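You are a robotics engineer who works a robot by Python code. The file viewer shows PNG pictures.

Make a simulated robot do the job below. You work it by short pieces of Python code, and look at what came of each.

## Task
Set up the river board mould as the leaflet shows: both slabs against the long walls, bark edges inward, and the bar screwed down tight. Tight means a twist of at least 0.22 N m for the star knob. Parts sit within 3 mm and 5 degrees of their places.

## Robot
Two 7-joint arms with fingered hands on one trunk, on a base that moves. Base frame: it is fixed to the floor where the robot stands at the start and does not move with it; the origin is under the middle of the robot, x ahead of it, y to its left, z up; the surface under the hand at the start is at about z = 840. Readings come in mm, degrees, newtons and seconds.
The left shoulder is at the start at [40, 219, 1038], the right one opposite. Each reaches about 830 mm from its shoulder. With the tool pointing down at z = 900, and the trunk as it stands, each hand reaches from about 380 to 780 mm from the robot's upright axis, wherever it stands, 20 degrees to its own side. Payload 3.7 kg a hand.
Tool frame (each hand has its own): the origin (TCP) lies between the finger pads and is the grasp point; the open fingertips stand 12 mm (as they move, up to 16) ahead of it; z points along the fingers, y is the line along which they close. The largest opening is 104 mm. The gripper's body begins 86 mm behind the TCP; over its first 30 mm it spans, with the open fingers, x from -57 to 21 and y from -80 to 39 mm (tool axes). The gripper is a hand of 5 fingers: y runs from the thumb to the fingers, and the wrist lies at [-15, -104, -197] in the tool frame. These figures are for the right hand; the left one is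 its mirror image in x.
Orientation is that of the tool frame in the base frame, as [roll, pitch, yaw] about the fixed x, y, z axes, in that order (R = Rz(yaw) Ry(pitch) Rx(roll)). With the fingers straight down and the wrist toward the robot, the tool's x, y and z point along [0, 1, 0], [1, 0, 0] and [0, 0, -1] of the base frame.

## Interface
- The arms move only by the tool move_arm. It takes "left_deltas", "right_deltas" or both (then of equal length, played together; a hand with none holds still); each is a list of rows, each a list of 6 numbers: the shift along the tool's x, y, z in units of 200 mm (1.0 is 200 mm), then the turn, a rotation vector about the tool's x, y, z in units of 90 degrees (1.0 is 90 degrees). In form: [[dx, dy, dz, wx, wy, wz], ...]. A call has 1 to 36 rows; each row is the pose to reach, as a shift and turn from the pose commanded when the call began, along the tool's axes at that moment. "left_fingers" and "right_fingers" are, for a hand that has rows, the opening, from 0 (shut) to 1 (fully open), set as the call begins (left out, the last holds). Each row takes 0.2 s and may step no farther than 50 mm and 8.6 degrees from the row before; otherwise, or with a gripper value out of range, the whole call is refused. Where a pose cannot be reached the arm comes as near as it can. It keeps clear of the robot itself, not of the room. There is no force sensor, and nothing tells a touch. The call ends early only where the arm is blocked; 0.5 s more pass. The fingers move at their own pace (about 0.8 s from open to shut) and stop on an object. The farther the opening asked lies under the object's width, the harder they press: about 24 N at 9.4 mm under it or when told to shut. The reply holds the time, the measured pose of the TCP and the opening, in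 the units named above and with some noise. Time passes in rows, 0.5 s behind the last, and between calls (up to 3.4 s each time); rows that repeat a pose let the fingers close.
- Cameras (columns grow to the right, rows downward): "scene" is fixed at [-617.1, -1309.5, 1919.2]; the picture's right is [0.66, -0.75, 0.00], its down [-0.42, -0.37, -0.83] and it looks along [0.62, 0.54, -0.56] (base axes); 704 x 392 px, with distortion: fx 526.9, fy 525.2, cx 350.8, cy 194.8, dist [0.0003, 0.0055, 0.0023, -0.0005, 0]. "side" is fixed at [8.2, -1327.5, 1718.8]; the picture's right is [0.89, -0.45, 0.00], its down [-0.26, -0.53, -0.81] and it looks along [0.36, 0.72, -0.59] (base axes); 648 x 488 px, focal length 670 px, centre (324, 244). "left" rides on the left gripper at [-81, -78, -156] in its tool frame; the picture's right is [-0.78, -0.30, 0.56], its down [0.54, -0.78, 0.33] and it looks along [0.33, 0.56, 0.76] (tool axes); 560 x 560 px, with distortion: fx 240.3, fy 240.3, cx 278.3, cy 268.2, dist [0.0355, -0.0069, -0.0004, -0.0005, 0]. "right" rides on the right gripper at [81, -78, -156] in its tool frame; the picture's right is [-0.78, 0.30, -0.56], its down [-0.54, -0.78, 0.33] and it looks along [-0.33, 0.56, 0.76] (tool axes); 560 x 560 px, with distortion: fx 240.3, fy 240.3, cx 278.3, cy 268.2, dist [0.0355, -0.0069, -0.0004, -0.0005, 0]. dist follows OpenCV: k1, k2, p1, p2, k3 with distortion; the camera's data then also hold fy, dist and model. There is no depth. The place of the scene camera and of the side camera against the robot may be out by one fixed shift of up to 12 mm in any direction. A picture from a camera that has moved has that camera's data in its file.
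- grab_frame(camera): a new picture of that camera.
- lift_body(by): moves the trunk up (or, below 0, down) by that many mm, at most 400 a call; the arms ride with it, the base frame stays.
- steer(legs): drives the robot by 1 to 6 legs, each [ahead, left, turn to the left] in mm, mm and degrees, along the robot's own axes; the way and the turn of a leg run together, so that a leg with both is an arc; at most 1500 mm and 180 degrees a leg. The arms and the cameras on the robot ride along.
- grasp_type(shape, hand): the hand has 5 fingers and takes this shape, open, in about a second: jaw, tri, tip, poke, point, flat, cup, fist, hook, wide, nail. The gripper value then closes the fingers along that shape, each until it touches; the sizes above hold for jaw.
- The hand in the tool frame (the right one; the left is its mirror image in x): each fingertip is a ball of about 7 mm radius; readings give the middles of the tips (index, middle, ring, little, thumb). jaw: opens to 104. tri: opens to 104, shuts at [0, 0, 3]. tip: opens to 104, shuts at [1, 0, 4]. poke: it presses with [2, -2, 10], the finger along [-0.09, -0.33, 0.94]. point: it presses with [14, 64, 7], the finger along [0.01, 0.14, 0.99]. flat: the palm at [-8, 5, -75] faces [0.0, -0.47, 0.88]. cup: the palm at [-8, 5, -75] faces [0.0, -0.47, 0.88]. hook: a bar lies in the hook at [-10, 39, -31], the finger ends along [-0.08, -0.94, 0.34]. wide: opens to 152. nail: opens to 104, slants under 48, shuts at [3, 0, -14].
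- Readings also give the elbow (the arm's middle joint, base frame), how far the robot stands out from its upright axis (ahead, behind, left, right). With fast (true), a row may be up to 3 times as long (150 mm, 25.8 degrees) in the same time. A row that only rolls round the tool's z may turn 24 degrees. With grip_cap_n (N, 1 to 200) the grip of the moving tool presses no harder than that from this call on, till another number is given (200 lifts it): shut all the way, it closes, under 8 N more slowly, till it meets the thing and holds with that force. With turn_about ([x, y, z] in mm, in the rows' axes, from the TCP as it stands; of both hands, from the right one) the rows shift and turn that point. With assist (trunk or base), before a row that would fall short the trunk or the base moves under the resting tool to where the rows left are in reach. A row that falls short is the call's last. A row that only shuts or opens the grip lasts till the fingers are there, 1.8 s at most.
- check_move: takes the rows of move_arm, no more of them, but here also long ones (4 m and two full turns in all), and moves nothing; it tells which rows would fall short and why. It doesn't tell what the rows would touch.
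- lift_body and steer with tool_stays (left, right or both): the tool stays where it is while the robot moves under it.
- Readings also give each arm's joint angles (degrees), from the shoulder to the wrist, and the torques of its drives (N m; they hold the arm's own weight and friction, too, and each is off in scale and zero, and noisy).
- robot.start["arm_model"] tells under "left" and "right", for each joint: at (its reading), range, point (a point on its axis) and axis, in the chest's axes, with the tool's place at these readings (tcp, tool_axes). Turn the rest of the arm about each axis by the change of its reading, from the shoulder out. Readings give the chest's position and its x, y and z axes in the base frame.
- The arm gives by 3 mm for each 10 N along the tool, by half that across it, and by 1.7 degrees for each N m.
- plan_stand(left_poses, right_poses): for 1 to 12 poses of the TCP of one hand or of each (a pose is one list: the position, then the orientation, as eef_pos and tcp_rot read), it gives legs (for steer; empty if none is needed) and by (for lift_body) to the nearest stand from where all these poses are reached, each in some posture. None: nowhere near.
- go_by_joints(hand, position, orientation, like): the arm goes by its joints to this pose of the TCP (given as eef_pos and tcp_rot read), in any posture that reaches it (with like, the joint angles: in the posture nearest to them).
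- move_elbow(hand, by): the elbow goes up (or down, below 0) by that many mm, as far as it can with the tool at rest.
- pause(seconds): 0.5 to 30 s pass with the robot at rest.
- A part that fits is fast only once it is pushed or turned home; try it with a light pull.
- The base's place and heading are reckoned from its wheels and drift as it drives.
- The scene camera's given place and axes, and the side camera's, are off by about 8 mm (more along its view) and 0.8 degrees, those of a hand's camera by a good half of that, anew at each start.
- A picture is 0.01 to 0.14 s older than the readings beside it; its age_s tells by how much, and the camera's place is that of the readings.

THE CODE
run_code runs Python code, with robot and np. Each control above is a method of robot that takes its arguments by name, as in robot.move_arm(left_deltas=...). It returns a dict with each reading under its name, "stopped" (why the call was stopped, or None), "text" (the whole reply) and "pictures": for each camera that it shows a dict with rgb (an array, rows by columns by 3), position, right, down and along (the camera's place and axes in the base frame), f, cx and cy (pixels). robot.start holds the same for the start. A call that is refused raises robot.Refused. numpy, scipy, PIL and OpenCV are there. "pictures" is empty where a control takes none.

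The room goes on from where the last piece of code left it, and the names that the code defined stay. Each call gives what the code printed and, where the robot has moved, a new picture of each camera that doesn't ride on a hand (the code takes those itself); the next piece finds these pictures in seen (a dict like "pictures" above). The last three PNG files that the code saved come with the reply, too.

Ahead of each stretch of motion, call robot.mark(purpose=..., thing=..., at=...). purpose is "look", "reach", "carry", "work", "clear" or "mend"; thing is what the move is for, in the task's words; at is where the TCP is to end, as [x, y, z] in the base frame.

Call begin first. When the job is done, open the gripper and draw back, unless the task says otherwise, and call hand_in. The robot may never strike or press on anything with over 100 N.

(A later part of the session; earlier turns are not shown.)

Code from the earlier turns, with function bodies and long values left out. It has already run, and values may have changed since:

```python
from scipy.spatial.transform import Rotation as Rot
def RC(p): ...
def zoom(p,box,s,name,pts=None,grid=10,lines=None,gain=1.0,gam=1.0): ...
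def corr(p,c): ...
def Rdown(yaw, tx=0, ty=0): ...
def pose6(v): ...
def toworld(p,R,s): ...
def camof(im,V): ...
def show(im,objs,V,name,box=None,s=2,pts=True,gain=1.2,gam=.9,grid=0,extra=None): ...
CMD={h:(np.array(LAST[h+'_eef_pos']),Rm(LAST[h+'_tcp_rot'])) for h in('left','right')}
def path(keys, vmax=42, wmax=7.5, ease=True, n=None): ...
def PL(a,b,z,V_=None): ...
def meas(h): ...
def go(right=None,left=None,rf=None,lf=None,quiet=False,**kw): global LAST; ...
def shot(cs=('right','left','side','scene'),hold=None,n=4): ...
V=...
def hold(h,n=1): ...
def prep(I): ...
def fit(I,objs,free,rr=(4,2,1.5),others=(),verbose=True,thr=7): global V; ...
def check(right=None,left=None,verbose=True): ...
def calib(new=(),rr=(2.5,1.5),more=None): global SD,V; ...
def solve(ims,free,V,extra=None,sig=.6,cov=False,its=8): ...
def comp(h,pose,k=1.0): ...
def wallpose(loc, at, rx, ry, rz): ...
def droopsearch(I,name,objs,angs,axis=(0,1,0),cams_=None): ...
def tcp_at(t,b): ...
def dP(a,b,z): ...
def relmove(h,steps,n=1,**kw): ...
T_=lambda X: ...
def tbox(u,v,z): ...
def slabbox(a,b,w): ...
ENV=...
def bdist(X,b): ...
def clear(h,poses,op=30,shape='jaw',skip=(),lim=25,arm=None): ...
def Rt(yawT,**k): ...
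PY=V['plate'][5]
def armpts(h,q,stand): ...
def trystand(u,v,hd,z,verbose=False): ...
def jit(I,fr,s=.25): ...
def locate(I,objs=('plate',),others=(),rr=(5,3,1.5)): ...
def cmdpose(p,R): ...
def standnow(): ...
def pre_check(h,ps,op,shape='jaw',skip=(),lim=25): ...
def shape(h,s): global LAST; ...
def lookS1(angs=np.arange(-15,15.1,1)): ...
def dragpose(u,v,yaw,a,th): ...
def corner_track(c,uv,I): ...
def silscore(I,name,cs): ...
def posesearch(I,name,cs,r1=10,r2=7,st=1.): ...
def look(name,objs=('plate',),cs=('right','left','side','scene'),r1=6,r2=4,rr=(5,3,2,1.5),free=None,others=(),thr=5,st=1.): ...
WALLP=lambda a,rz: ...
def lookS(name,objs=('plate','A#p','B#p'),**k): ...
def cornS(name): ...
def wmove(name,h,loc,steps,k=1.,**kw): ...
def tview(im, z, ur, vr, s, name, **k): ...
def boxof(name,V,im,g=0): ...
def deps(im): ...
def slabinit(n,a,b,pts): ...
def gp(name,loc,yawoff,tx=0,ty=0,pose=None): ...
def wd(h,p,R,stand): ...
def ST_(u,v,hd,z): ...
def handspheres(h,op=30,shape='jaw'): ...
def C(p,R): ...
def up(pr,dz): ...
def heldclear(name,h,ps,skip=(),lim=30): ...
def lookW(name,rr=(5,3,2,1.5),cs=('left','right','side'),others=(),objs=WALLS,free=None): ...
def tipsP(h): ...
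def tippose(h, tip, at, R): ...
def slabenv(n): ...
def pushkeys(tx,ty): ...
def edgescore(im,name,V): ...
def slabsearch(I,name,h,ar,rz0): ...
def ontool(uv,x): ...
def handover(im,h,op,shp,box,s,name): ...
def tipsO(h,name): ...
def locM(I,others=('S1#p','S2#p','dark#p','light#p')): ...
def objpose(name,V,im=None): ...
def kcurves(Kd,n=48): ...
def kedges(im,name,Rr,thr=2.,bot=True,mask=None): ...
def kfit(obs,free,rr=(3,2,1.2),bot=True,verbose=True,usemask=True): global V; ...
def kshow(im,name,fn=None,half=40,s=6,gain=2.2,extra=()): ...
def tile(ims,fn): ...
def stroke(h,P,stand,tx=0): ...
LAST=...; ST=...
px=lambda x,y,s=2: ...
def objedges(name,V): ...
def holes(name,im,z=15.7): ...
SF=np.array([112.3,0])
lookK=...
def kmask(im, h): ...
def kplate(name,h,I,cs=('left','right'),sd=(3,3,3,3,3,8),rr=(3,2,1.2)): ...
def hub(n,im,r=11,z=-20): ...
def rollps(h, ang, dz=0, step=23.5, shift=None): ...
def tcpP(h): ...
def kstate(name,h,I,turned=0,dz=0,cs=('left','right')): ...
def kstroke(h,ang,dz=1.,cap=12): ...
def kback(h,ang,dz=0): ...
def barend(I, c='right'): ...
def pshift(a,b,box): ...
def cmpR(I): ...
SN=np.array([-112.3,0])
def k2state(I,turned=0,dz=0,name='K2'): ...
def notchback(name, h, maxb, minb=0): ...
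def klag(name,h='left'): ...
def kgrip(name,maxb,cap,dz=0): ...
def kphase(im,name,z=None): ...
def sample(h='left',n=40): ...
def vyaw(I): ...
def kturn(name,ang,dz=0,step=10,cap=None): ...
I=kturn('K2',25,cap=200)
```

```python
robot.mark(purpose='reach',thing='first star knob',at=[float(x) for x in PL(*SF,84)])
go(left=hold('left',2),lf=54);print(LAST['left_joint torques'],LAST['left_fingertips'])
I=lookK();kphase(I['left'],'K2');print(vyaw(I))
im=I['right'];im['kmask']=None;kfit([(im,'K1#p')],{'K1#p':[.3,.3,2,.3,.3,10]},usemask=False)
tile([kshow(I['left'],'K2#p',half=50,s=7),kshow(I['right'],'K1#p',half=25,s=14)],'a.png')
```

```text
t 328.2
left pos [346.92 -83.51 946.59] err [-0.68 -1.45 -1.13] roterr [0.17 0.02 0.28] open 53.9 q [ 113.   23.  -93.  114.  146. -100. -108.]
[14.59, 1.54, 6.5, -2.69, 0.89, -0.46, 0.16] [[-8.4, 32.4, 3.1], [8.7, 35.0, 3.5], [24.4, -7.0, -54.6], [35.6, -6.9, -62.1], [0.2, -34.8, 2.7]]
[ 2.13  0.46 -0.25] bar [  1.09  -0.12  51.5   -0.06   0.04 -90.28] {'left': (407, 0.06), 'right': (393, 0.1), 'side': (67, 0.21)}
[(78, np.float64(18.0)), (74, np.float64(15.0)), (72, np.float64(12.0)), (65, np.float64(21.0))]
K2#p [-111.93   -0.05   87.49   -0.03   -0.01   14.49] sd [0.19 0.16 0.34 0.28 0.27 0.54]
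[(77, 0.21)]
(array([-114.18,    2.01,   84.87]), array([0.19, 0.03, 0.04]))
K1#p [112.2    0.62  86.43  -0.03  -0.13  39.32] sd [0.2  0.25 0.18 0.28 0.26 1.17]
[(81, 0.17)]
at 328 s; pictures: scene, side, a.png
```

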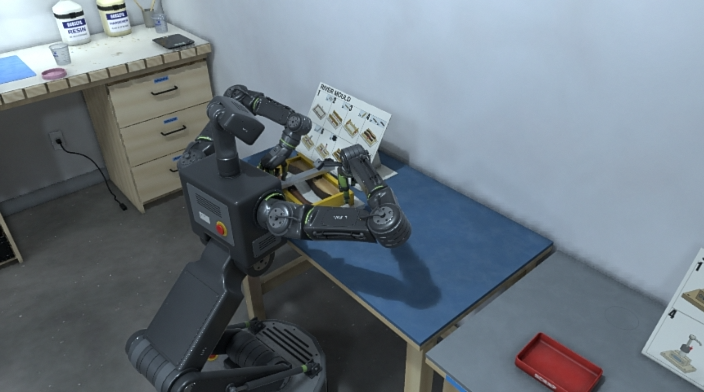

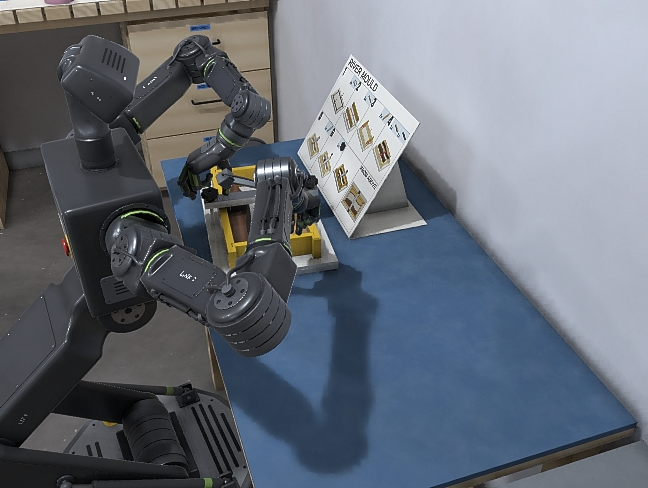

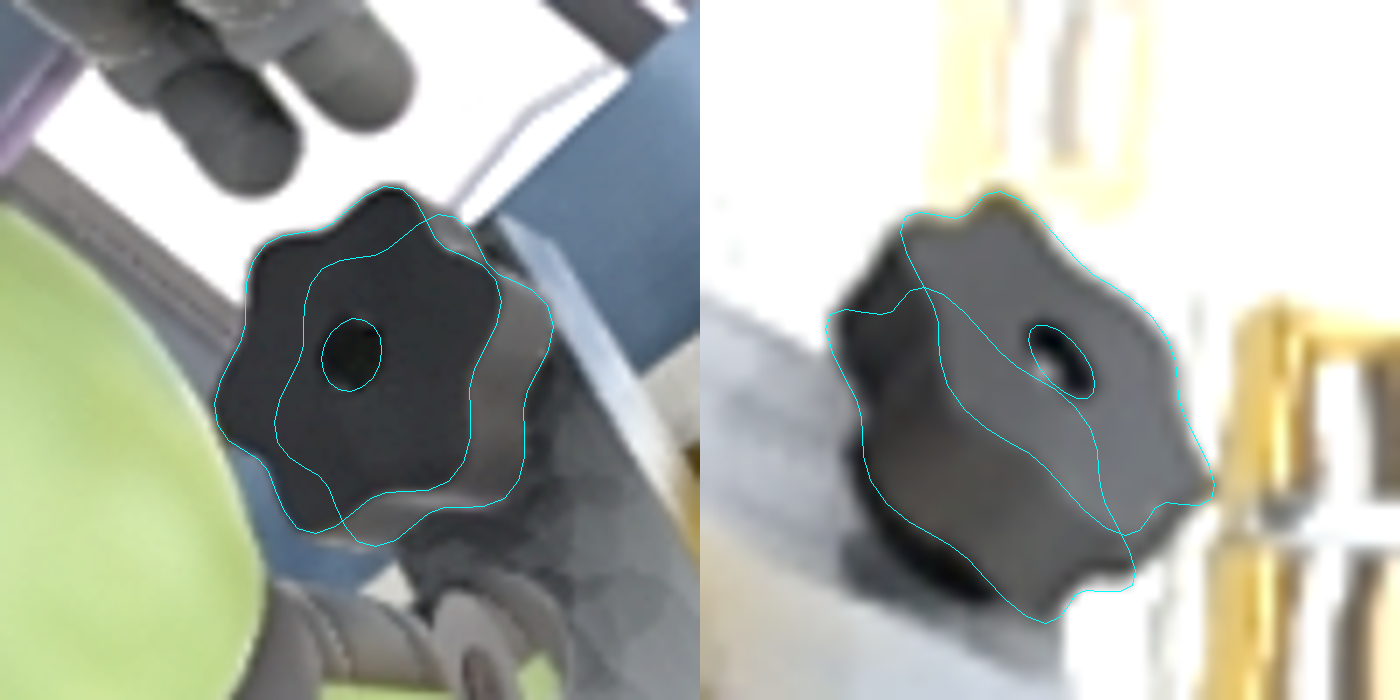

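```python
H1=V['K1#p'][5]+30+PY-120;print(H1)
ENV['K2']=(PL(*SN,87.5),np.eye(3),np.array([-20,-20,-20.]),np.array([20,20,0.]))
g=C(PL(*SF,83.8),Rdown(H1));p0=CMD['left'];h0=tcpP('left')[1]-360;print(h0)
pL=path([p0,up(p0,28),C(PL(-40,5,122),Rdown(h0+48)),C(PL(50,5,122),Rdown(h0+96)),up(g,28),up(g,4)],wmax=8.2)
pre_check('left',pL,54,'tri',lim=15);print(len(pL))
if check(left=pL):
    go(left=pL);I=lookK();kphase(I['left'],'K1',86.8);p,e=vyaw(I);print(p,e)
    relmove('left',[(112.3-p[0],0-p[1],83.8-p[2],1)],lf=44,quiet=True)
    robot.mark(purpose='work',thing='first star knob',at=[float(x) for x in PL(*SF,84)])
    go(left=hold('left',1),lf=0,grip_cap_n=200);print(LAST['left_joint torques'])
    I=lookK();kphase(I['left'],'K1');print(vyaw(I),klag('K1'),tipsO('left','K1#p'))
    I=kturn('K1',24,step=9);barend(I);kshow(I['left'],'K1#p','a.png',half=70,s=7)
```

```text
-63.700652175830314
-200.76048573998517
left 20 rows; ik 0.0 [ 134.   27. -128.  102.  135.  -35.  -14.] {'K2': (11.4, 'index', 0), 'K1': (-0.8, 'middle', 19), 'bar': (12.3, 'thumb', 19)}
20
every row is in reach
t 332.7
left pos [ 568.35 -134.74  951.08] err [ 1.58 -0.56 -0.08] roterr [ 0.03 -0.05 -0.05] open 53.9 q [ 128.   31. -120.  103.  124.  -40.   -7.]
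[ 2.03 -0.19 -0.26] bar [  0.94   1.21  50.79  -0.01   0.59 -90.4 ] {'left': (382, 0.1), 'right': (410, 0.12), 'side': (67, 0.19)}
[(66, np.float64(39.0)), (64, np.float64(36.0)), (63, np.float64(42.0)), (58, np.float64(45.0))]
K1#p [112.03   0.91  87.34  -0.17  -0.25  40.35] sd [0.23 0.09 0.35 0.28 0.28 0.6 ]
[(72, 0.23)]
[113.65   0.04  89.18] [ 0.03 -0.06 -0.3 ]
t 334.8
left pos [ 564.82 -134.36  946.06] err [-0.62 -0.44  0.28] roterr [ 0.08  0.05 -0.14] open 28.2 q [ 128.   31. -120.  103.  124.  -40.   -6.]
[14.36, -0.85, 6.89, -4.5, 0.13, 0.35, 0.03]
[ 2.71 -0.36 -0.26] bar [  1.02   1.    51.02  -0.06   0.52 -90.37] {'left': (395, 0.1), 'right': (403, 0.11), 'side': (67, 0.21)}
[(56, np.float64(36.0)), (55, np.float64(39.0)), (51, np.float64(42.0)), (51, np.float64(33.0))]
K1#p [112.24   0.45  87.3   -0.14  -0.18  40.02] sd [0.25 0.12 0.36 0.29 0.29 0.74]
[(52, 0.18)]
(array([111.46,  -0.32,  84.06]), array([ 0.07,  0.04, -0.38])) 0.8 [[-11.4 -23.   -8.9]
 [  6.3 -22.7  -8.2]
 [ -2.1  20.5  -8. ]]
t 336.1
left pos [ 566.73 -134.35  946.16] err [ 1.29 -0.42  0.38] roterr [-0.35 -0.14  0.27] open 27.3 q [ 116.   32. -108.   93.  134.  -54.  -39.]
[ 2.1  -0.39 -0.25] bar [  1.04   0.9   51.2   -0.07   0.98 -90.38] {'left': (479, 0.12), 'right': (415, 0.12), 'side': (70, 0.23)}
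[(50, np.float64(30.0)), (48, np.float64(33.0)), (48, np.float64(24.0)), (44, np.float64(27.0))]
K1#p [112.4    0.41  86.68  -0.11  -0.15  27.59] sd [0.22 0.18 0.37 0.29 0.29 0.83]
[(46, 0.23)]
knob turned 12.4 lag 12.0 tips [[-8.0, 22.7, 3.4], [9.9, 20.2, 4.9], [-4.1, -21.4, 2.7]] [16.2, -0.66, 7.13, -1.94, 0.99, -0.53, 0.1] (array([112.31,  -0.04,  83.41]), array([-0.35, -0.13,  0.04]))
right bar z near/far 52.47 52.24
at 336 s; pictures: scene, side, a.png
```

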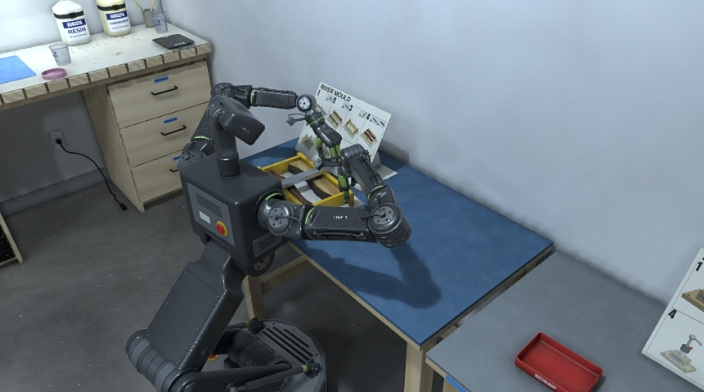

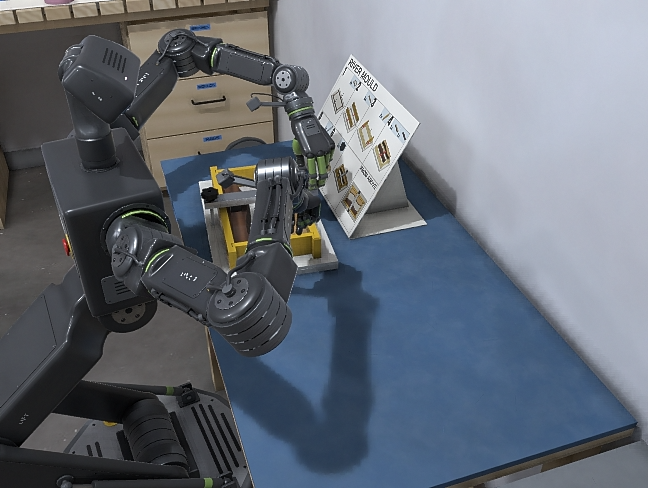

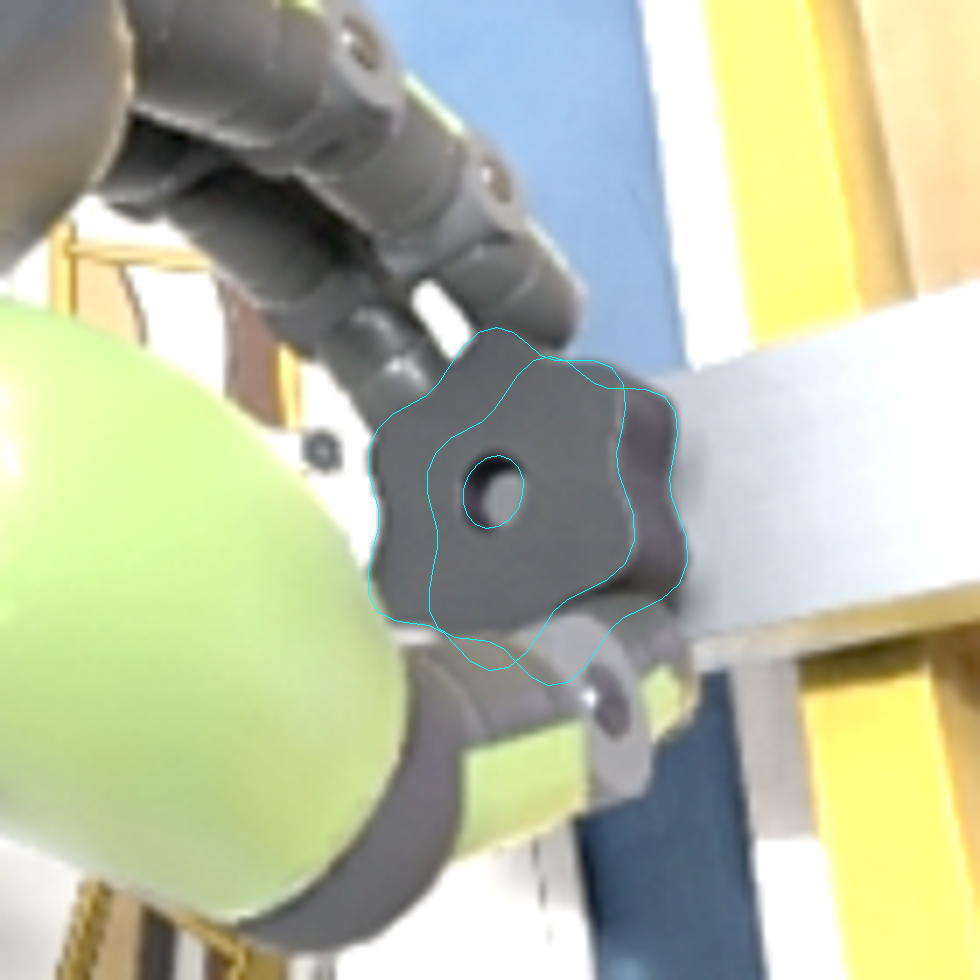

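```python
I=kturn('K1',20,step=9);barend(I);kshow(I['left'],'K1#p','a.png',half=70,s=7)
```

```text
t 337.3
left pos [ 565.03 -133.85  946.27] err [-0.41  0.07  0.49] roterr [-0.25 -0.05  0.22] open 27.3 q [ 110.   28. -102.   83.  140.  -70.  -60.]
[ 2.06 -0.88 -0.21] bar [  1.03   0.77  51.36  -0.05   0.74 -90.35] {'left': (537, 0.07), 'right': (417, 0.12), 'side': (69, 0.2)}
[(53, np.float64(15.0)), (52, np.float64(18.0)), (49, np.float64(9.0)), (48, np.float64(12.0))]
K1#p [112.18   0.14  86.58  -0.16  -0.12  13.76] sd [0.16 0.22 0.36 0.29 0.29 0.79]
[(53, 0.24)]
knob turned 13.8 lag 18.2 tips [[-8.5, 21.6, 2.7], [9.9, 20.2, 4.9], [-4.1, -21.4, 2.7]] [16.67, -1.73, 7.71, -2.2, 1.06, 0.16, -0.18] (array([110.79,  -0.2 ,  83.05]), array([-0.25, -0.05,  0.04]))
right bar z near/far 52.55 52.34
at 337 s; pictures: scene, side, a.png
```

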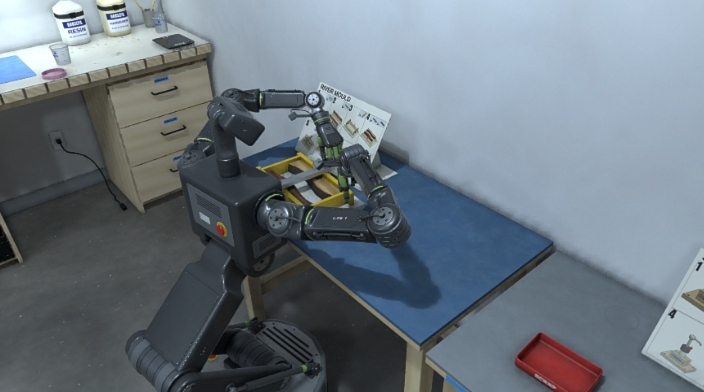

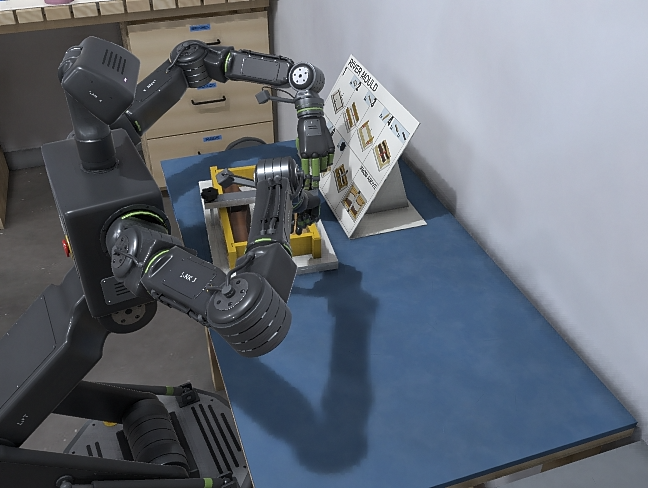

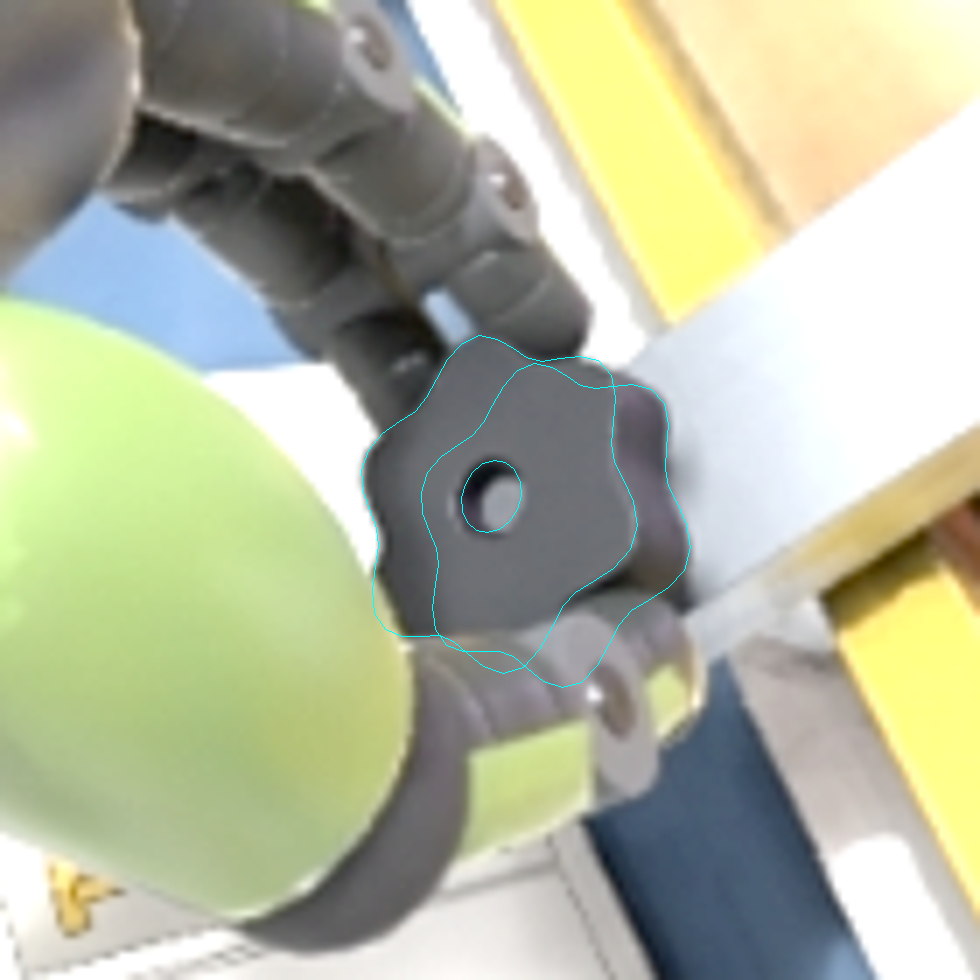

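```python
I=kturn('K1',22,step=9);barend(I);kshow(I['left'],'K1#p','a.png',half=70,s=7)
```

```text
t 338.3
left pos [ 563.57 -134.58  945.66] err [-1.87 -0.66 -0.12] roterr [-0.12  0.31  0.91] open 26.4 q [106.  21. -98.  71. 141. -86. -79.]
[ 2.45 -0.66 -0.2 ] bar [  1.18  -0.03  51.75  -0.11   0.42 -90.27] {'left': (465, 0.08), 'right': (416, 0.14), 'side': (72, 0.18)}
[(51, np.float64(57.0)), (50, np.float64(0.0)), (48, np.float64(3.0)), (46, np.float64(54.0))]
K1#p [112.    -0.06  87.35  -0.17   0.07  57.45] sd [0.11 0.25 0.35 0.28 0.29 0.75]
[(52, 0.23)]
knob turned 16.3 lag 23.2 tips [[-10.1, 18.4, 2.4], [9.9, 20.2, 4.9], [-4.1, -21.4, 2.7]] [17.24, -0.8, 7.31, -1.54, 1.35, 0.26, -0.36] (array([110.25,  -0.32,  82.9 ]), array([-0.09,  0.29,  0.77]))
right bar z near/far 52.41 52.2
at 338 s; pictures: scene, side, a.png
```

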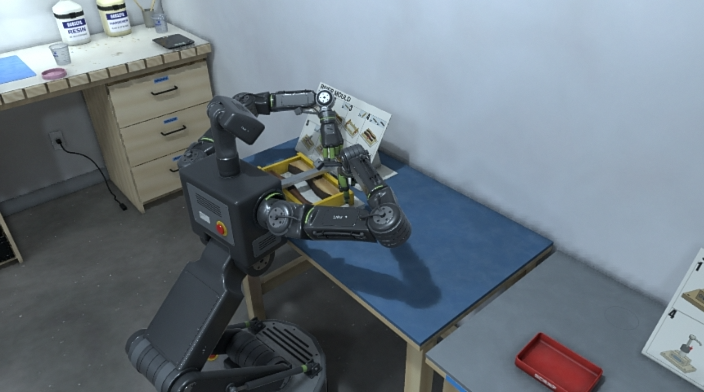

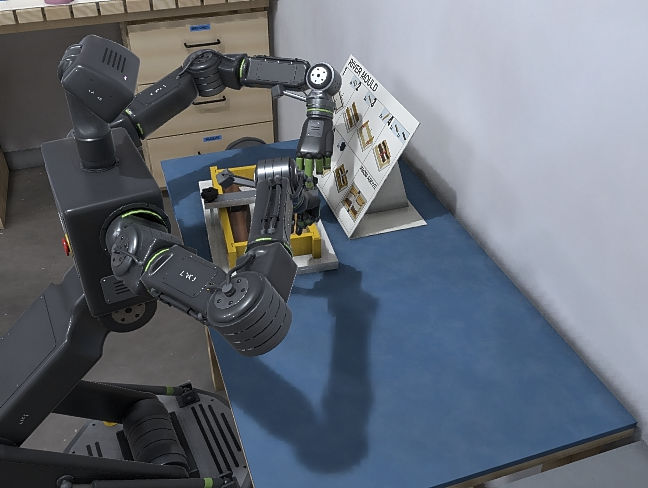

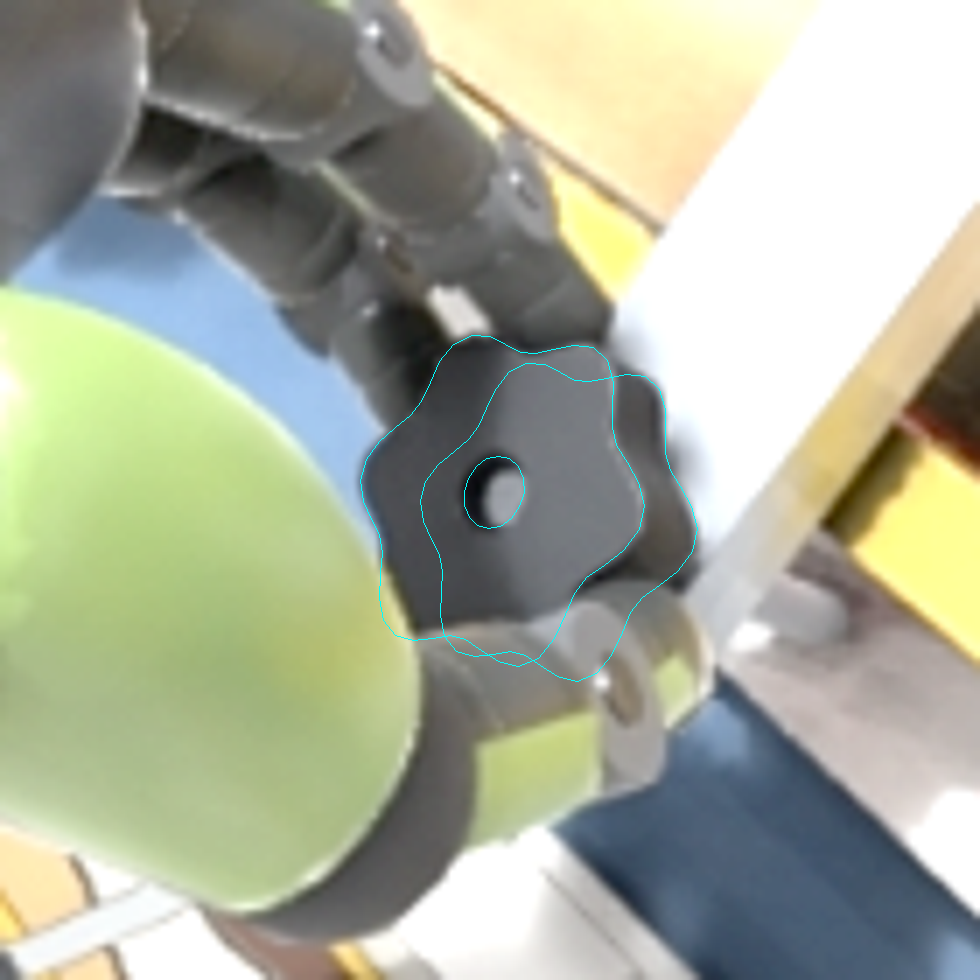

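```python
I=kturn('K1',7,step=5);barend(I);kshow(I['left'],'K1#p','a.png',half=70,s=7)
```

```text
t 339.1
left pos [ 565.   -133.11  944.98] err [-0.44  0.81 -0.81] roterr [-0.14  0.36  1.2 ] open 26.9 q [105.  18. -96.  67. 141. -92. -85.]
[ 1.93 -0.21 -0.25] bar [  1.15   0.24  51.46  -0.12   0.41 -90.27] {'left': (505, 0.07), 'right': (415, 0.12), 'side': (70, 0.19)}
[(53, np.float64(54.0)), (47, np.float64(57.0)), (47, np.float64(51.0)), (47, np.float64(48.0))]
K1#p [112.     0.16  87.09  -0.17   0.1   53.02] sd [0.1  0.26 0.36 0.28 0.29 0.71]
[(50, 0.2)]
knob turned 4.4 lag 25.5 tips [[-10.1, 18.4, 2.4], [9.9, 20.2, 4.9], [-4.1, -19.6, 2.7]] [17.4, -1.44, 7.54, -1.51, 1.18, -0.04, -0.37] (array([109.86,   0.81,  82.77]), array([-0.13,  0.37,  0.95]))
right bar z near/far 52.36 52.05
at 339 s; pictures: scene, side, a.png
```

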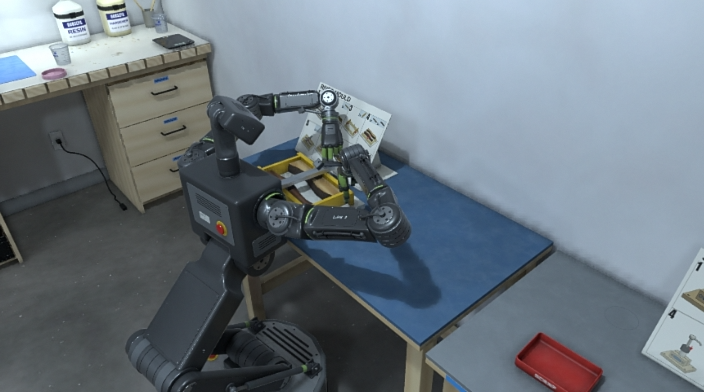

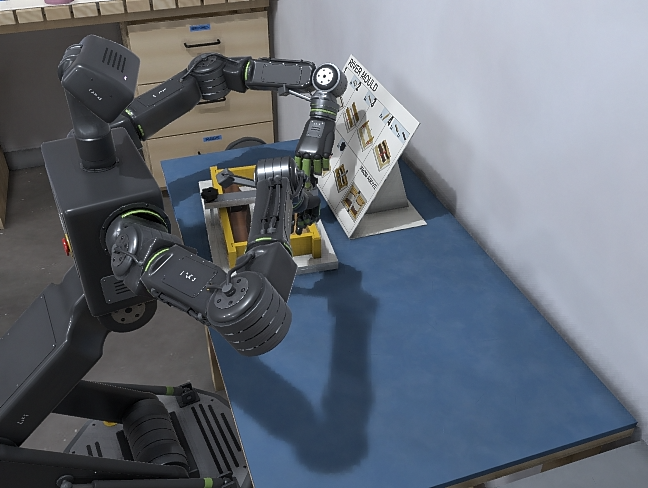

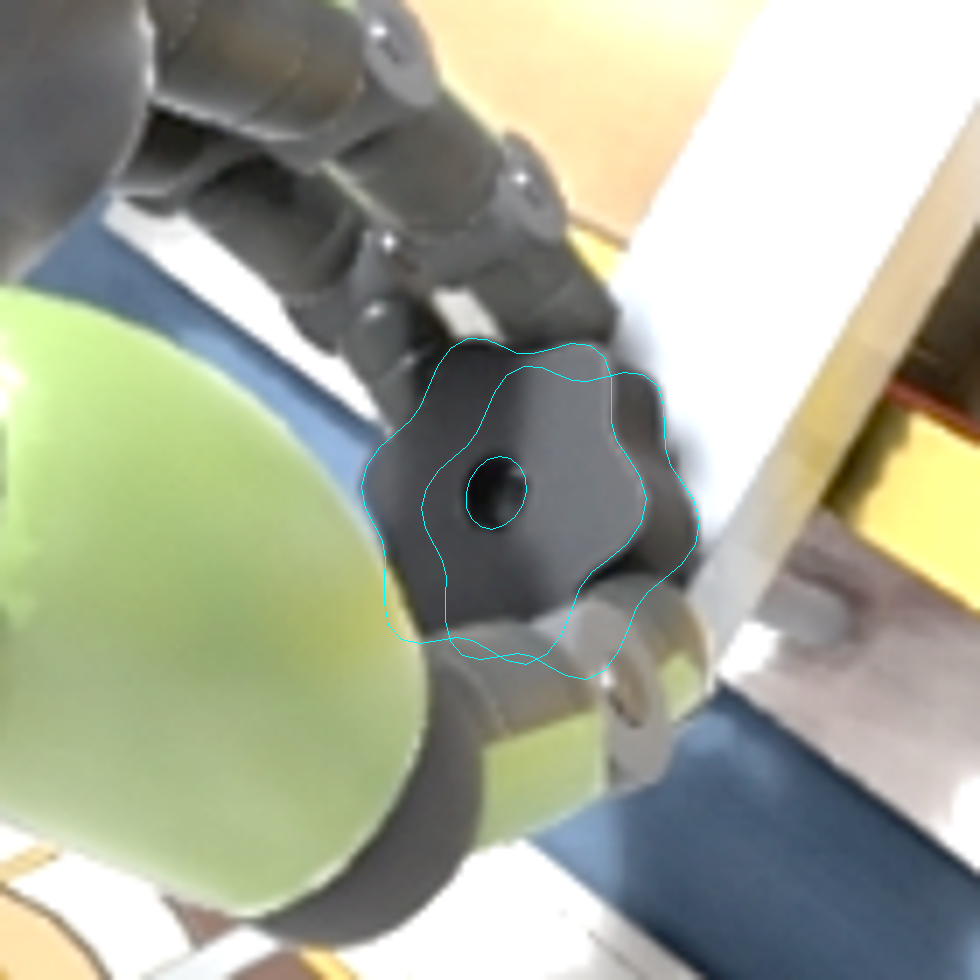

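```python
robot.mark(purpose='clear',thing='star knob',at=[float(x) for x in PL(30,190,190)])
q7=LAST['left_joint torques'][6];e0=vyaw(I)[1]
go(left=hold('left',2),lf=60);I=lookK();kphase(I['left'],'K1');print('release: yaw',e0,vyaw(I)[1],'q7',q7,LAST['left_joint torques'][6])
p0=CMD['left'];pL=path([p0,up(p0,40),C(PL(30,190,190),Rdown(PY-85))])
pR=path([CMD['right'],C(PL(10,-275,160),Rdown(PY+66))],n=8)
pre_check('left',pL,60,'tri',lim=15);pre_check('right',pR,48,'tri',lim=30)
if check(left=pL,right=pR):
    go(left=pL,right=pR)
    IF=prep(shot(n=8));zoom(IF['left'],(0,0,560,560),2,'a.png',grid=0,gain=1.2,gam=.85);zoom(IF['right'],(0,0,560,560),2,'b.png',grid=0,gain=1.2,gam=.85)
```

```text
t 340.6
left pos [ 563.95 -133.27  945.56] err [-1.49  0.65 -0.22] roterr [-0.23  0.11 -0.12] open 59.6 q [105.  18. -96.  67. 141. -92. -86.]
[ 2.02 -1.09 -0.22] bar [  1.02   0.54  51.53  -0.09   0.55 -90.26] {'left': (525, 0.08), 'right': (410, 0.14), 'side': (69, 0.2)}
[(78, np.float64(57.0)), (78, np.float64(54.0)), (71, np.float64(51.0)), (66, np.float64(48.0))]
K1#p [112.07   0.24  86.87  -0.12   0.02  53.38] sd [0.09 0.23 0.33 0.27 0.27 0.54]
[(78, 0.18)]
release: yaw [-0.13  0.37  0.95] [-0.24  0.11 -0.31] q7 -0.37 0.13
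left 9 rows; ik 0.0 [123.  54. -98.  85. 141. -92. -59.] {'K1': (8.7, 'thumb', 0)}
right 8 rows; ik 0.0 [ 151.   78. -112.  131.  123.  -73.    4.] {}
every row is in reach
t 343.4
right pos [ 404.71 -377.1  1023.56] err [-1.23  1.28  0.2 ] roterr [ 0.16  0.04 -0.14] open 49.1 q [ 150.   78. -111.  131.  123.  -74.    4.]
left pos [ 527.18   69.74 1050.99] err [-1.57 -0.81 -2.37] roterr [ 0.   -0.08 -0.04] open 59.4 q [120.  54. -94.  85. 139. -93. -58.]
at 343 s; pictures: scene, side, a.png, b.png
```

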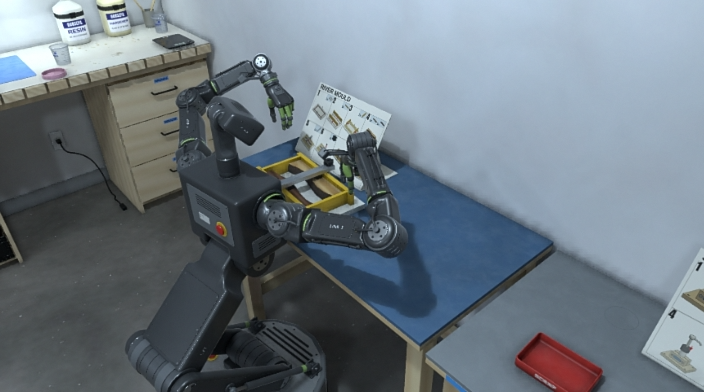

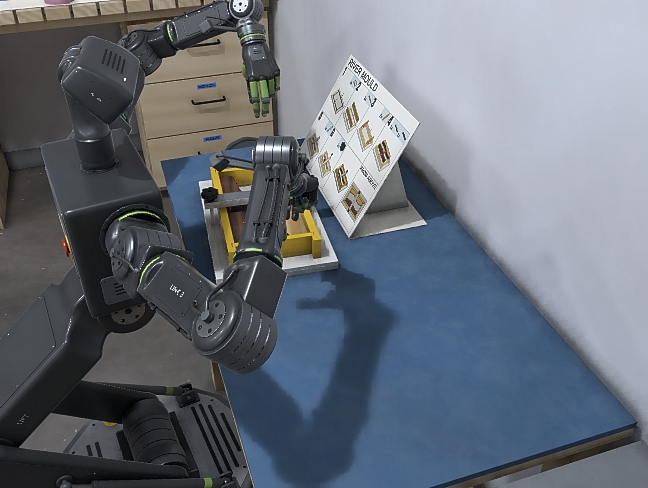

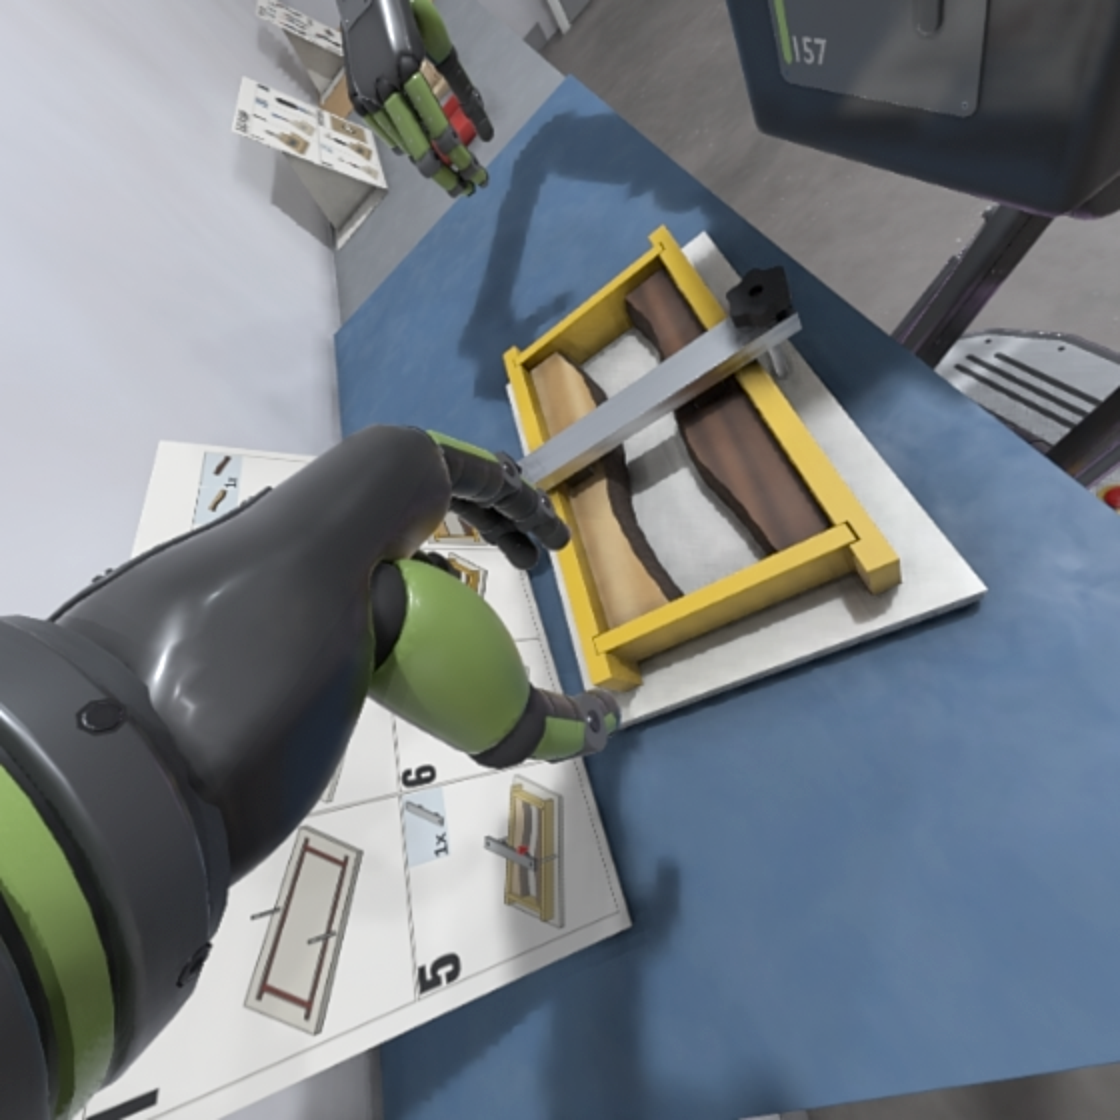

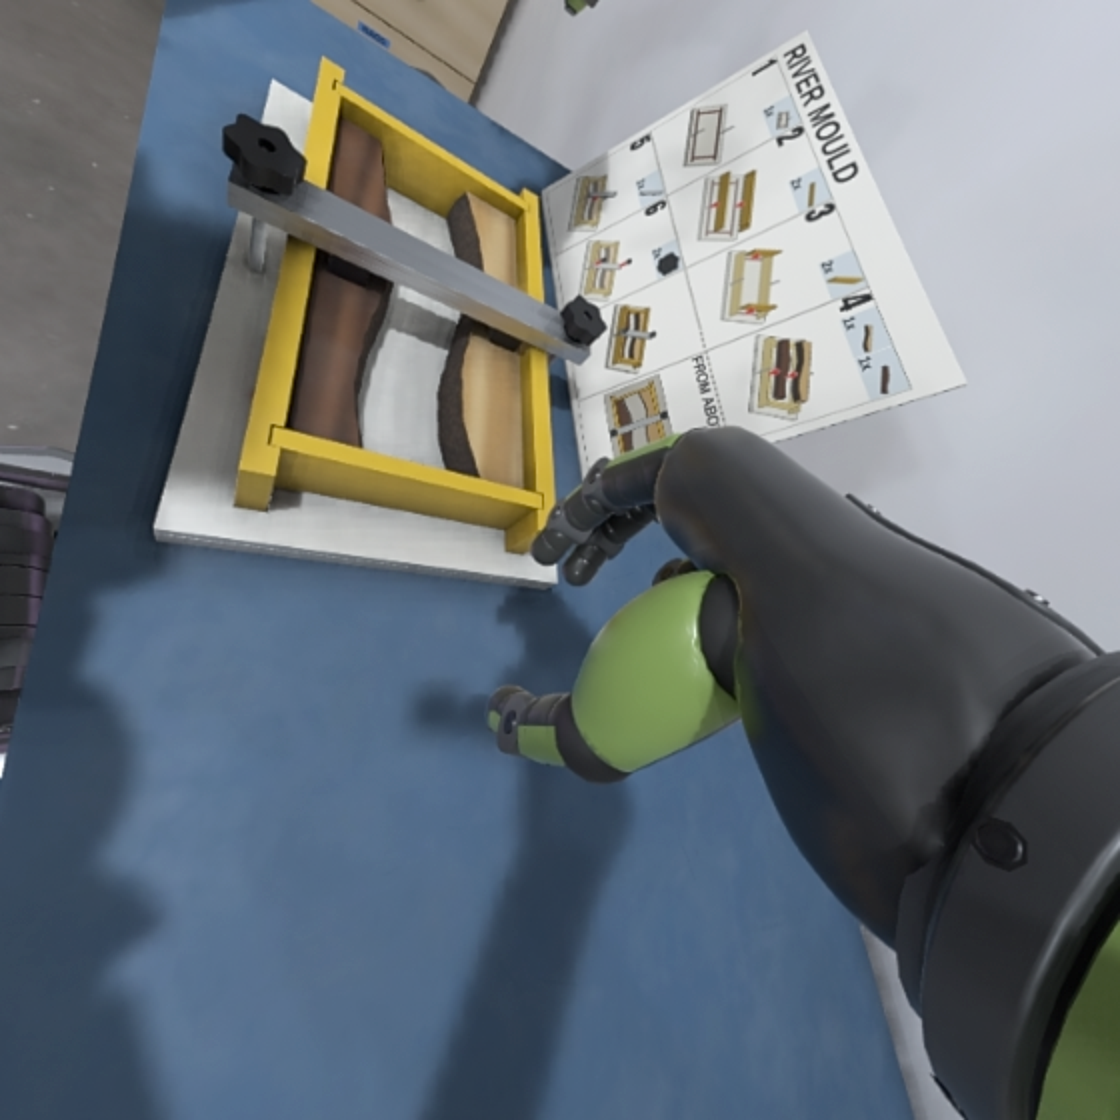

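```python
parts=['A#p','B#p','S1#p','S2#p','dark#p','light#p','bar#p']
V['dark#p']=np.array([-80.5,0,0,0,0,180.]);V['light#p']=np.array([80.5,0,0,0,0,0.])
fit(IF,['plate','A#p','B#p'],jit(IF,{ST:(None,[2,2,.2])},s=.8),rr=(4,2.5,1.5),others=parts[2:],thr=4)
kb=[(PL(s*112.3,0,87),np.eye(3),np.array([-23,-23,-20.]),np.array([23,23,2.])) for s in(-1,1)]
for im in IF.values(): im['occ']=im['occ']+kb
fr={n:(None,[1.5,1.5,1.5,1,1,1]) for n in parts}
fit(IF,['plate']+parts,fr,rr=(2,1.5,1.2),thr=4)
for c in('left','right'): IF[c]['kmask']=IF[c]['mask']
kfit([(IF['left'],'K2#p'),(IF['right'],'K2#p')],{'K2#p':[1,1,2,2,2,6]});kfit([(IF['right'],'K1#p')],{'K1#p':[.3,.3,2,1,1,6]})
show(IF['right'],parts,V,'a.png',(70,20,320,300),4,pts=False,gain=1.3,gam=.8);zoom(IF['right'],(100,45,310,195),6,'b.png',grid=0,gain=1.8,gam=.65);show(IF['left'],parts,V,'c.png',(240,100,500,370),4,pts=False,gain=1.3,gam=.8)
```

```text
st3 [ 2.99 -0.4  -0.25] sd [0.56 0.59 0.03]
jjleft [ 0.11 -0.27 -1.68  0.   -0.   -0.  ] sd [0.5  0.54 0.42 0.03 0.03 0.03]
jjright [ 0.54  0.9   0.48 -0.01  0.01  0.01] sd [0.5  0.53 0.42 0.03 0.03 0.03]
{'right': (236, 0.08), 'left': (203, 0.06), 'side': (67, 0.1), 'scene': (3, 0.08)}
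A#p [-88.19   0.24  -7.49   0.07   0.42 179.99] sd [0.35 0.36 0.41 0.15 0.37 0.03]
B#p [88.53  0.32 -7.65 -0.01 -0.36  0.01] sd [0.67 0.95 0.58 0.21 0.65 0.12]
S1#p [ -0.01 157.93  -7.42   0.06   1.63 -89.88] sd [1.5  0.67 0.13 0.17 0.7  0.12]
S2#p [  -0.   -157.14   -7.36   -0.05    0.82   89.96] sd [1.5  0.69 0.16 0.2  0.71 0.16]
dark#p [-81.12   0.77   2.7    0.93  -1.11 180.13] sd [0.24 0.76 0.83 0.45 0.48 0.1 ]
light#p [77.82  0.8   0.57 -0.2  -0.32 -0.07] sd [0.36 0.96 0.89 0.43 0.48 0.21]
bar#p [  1.01   0.31  51.69   0.02   0.07 -90.16] sd [0.41 0.14 0.09 0.09 0.35 0.1 ]
{'right': (479, 0.08), 'left': (436, 0.07), 'side': (75, 0.11), 'scene': (39, 0.09)}
K2#p [-112.17    0.09   87.3    -0.09    0.39   14.55] sd [0.09 0.11 0.09 0.42 0.49 0.62]
[(64, 0.17), (73, 0.16)]
K1#p [112.01   0.3   86.98  -0.16   0.06  52.29] sd [0.22 0.27 0.24 0.74 0.58 1.59]
[(73, 0.2)]
at 343 s; pictures: a.png, b.png, c.png
```

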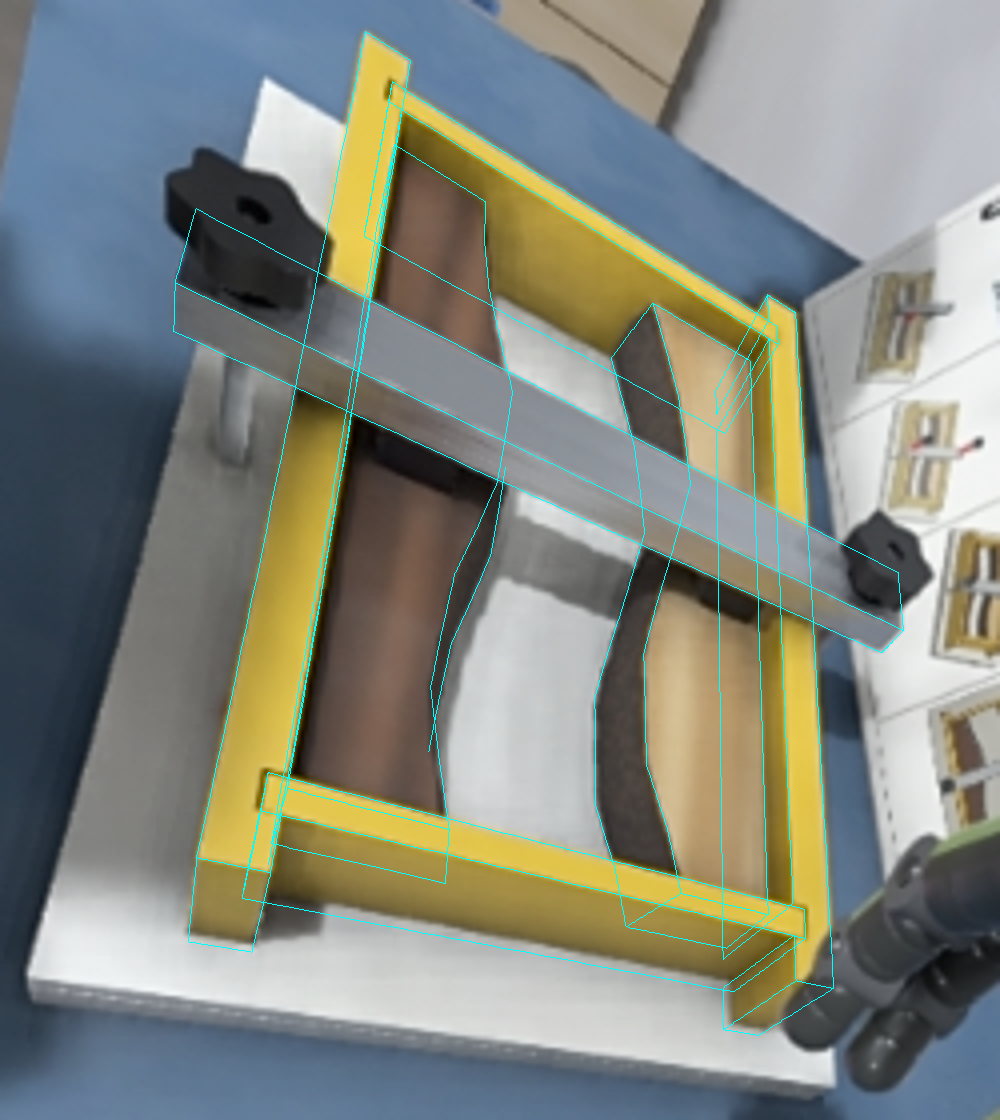

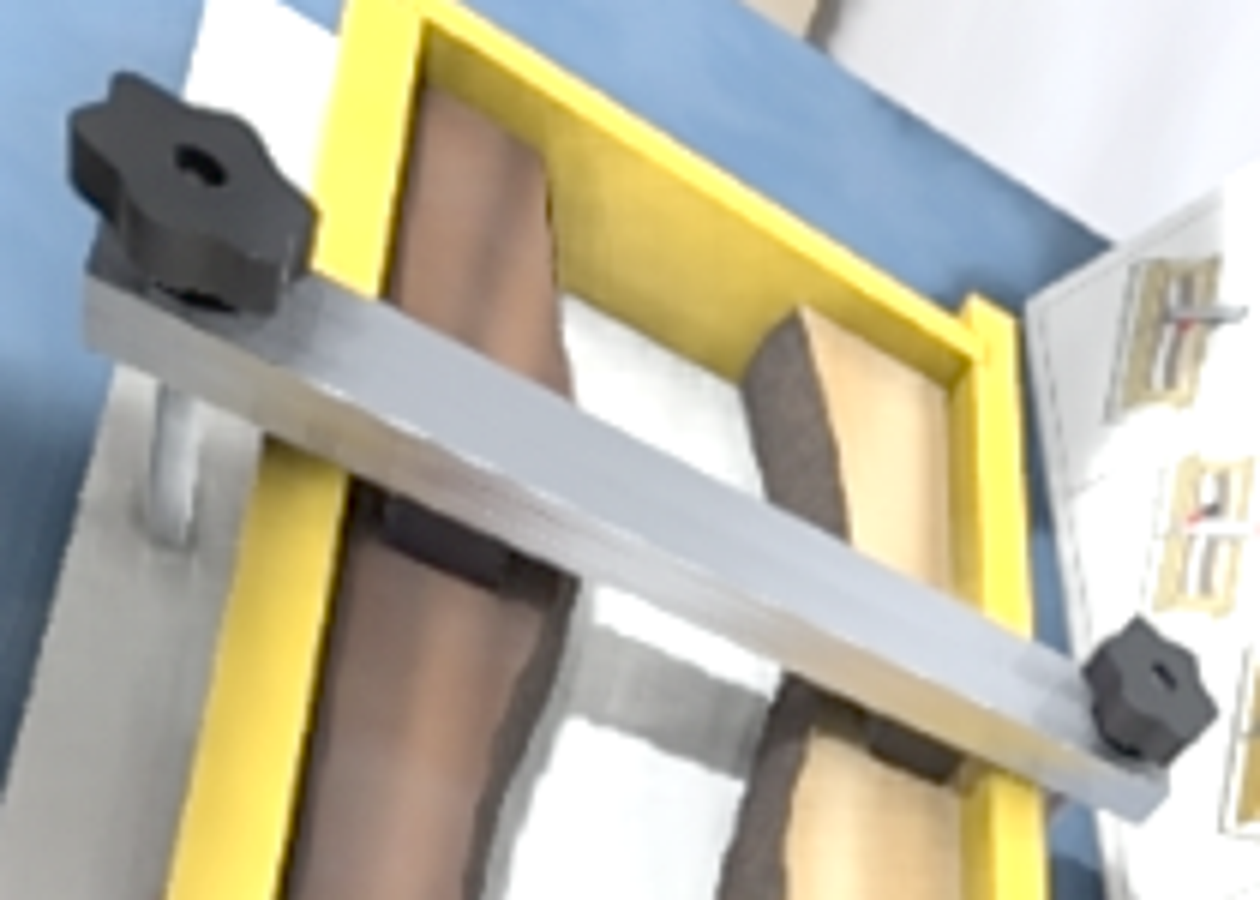

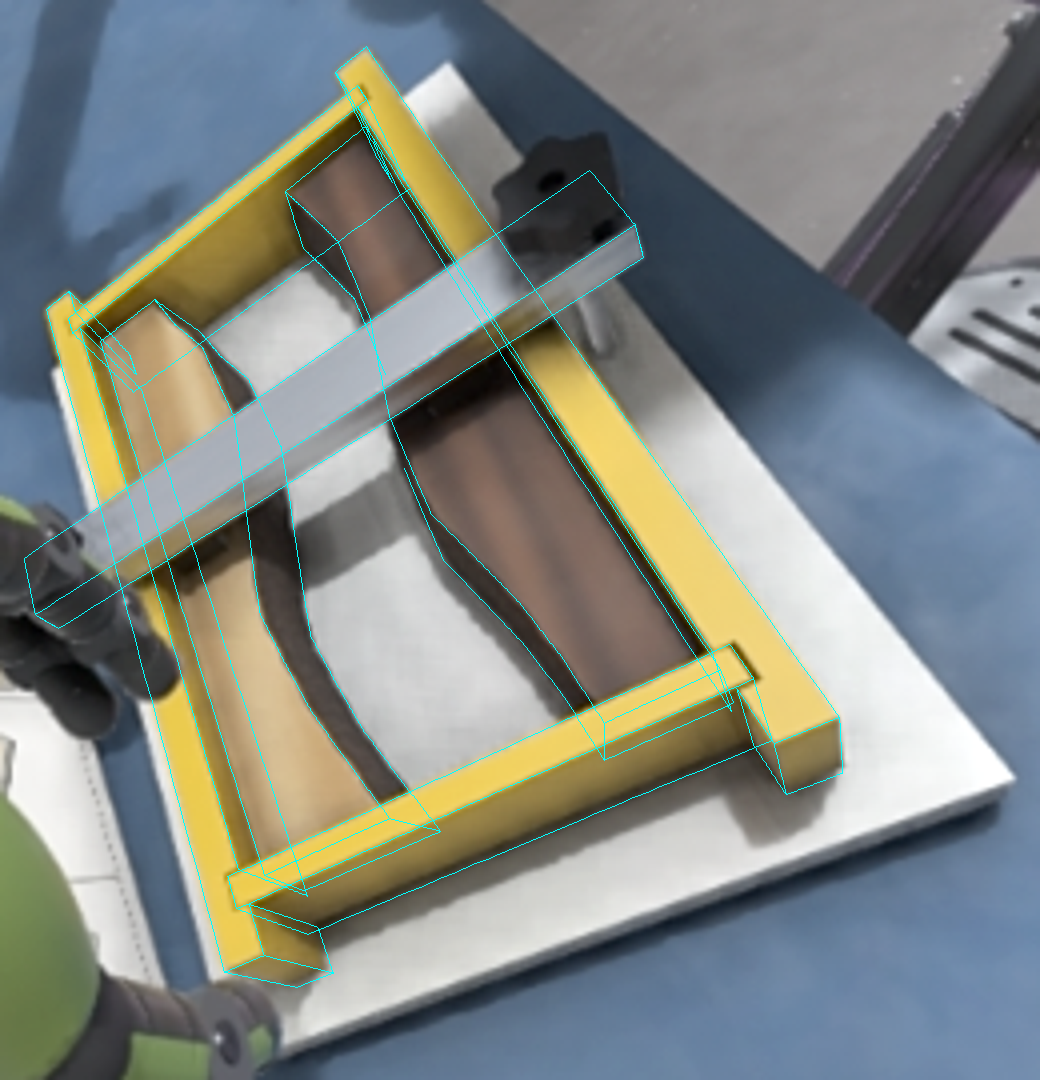

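```python
import inspect
zoom(IF['right'],(0,0,560,560),2,'a.png',grid=0,gain=1.2,gam=.9)
zoom(IF['left'],(0,0,560,560),2,'b.png',grid=0,gain=1.2,gam=.9)
zoom(IF['side'],(0,0,648,488),2,'c.png',grid=0,gain=1.1,gam=.9)
```

```text
at 343 s; pictures: a.png, b.png, c.png
```

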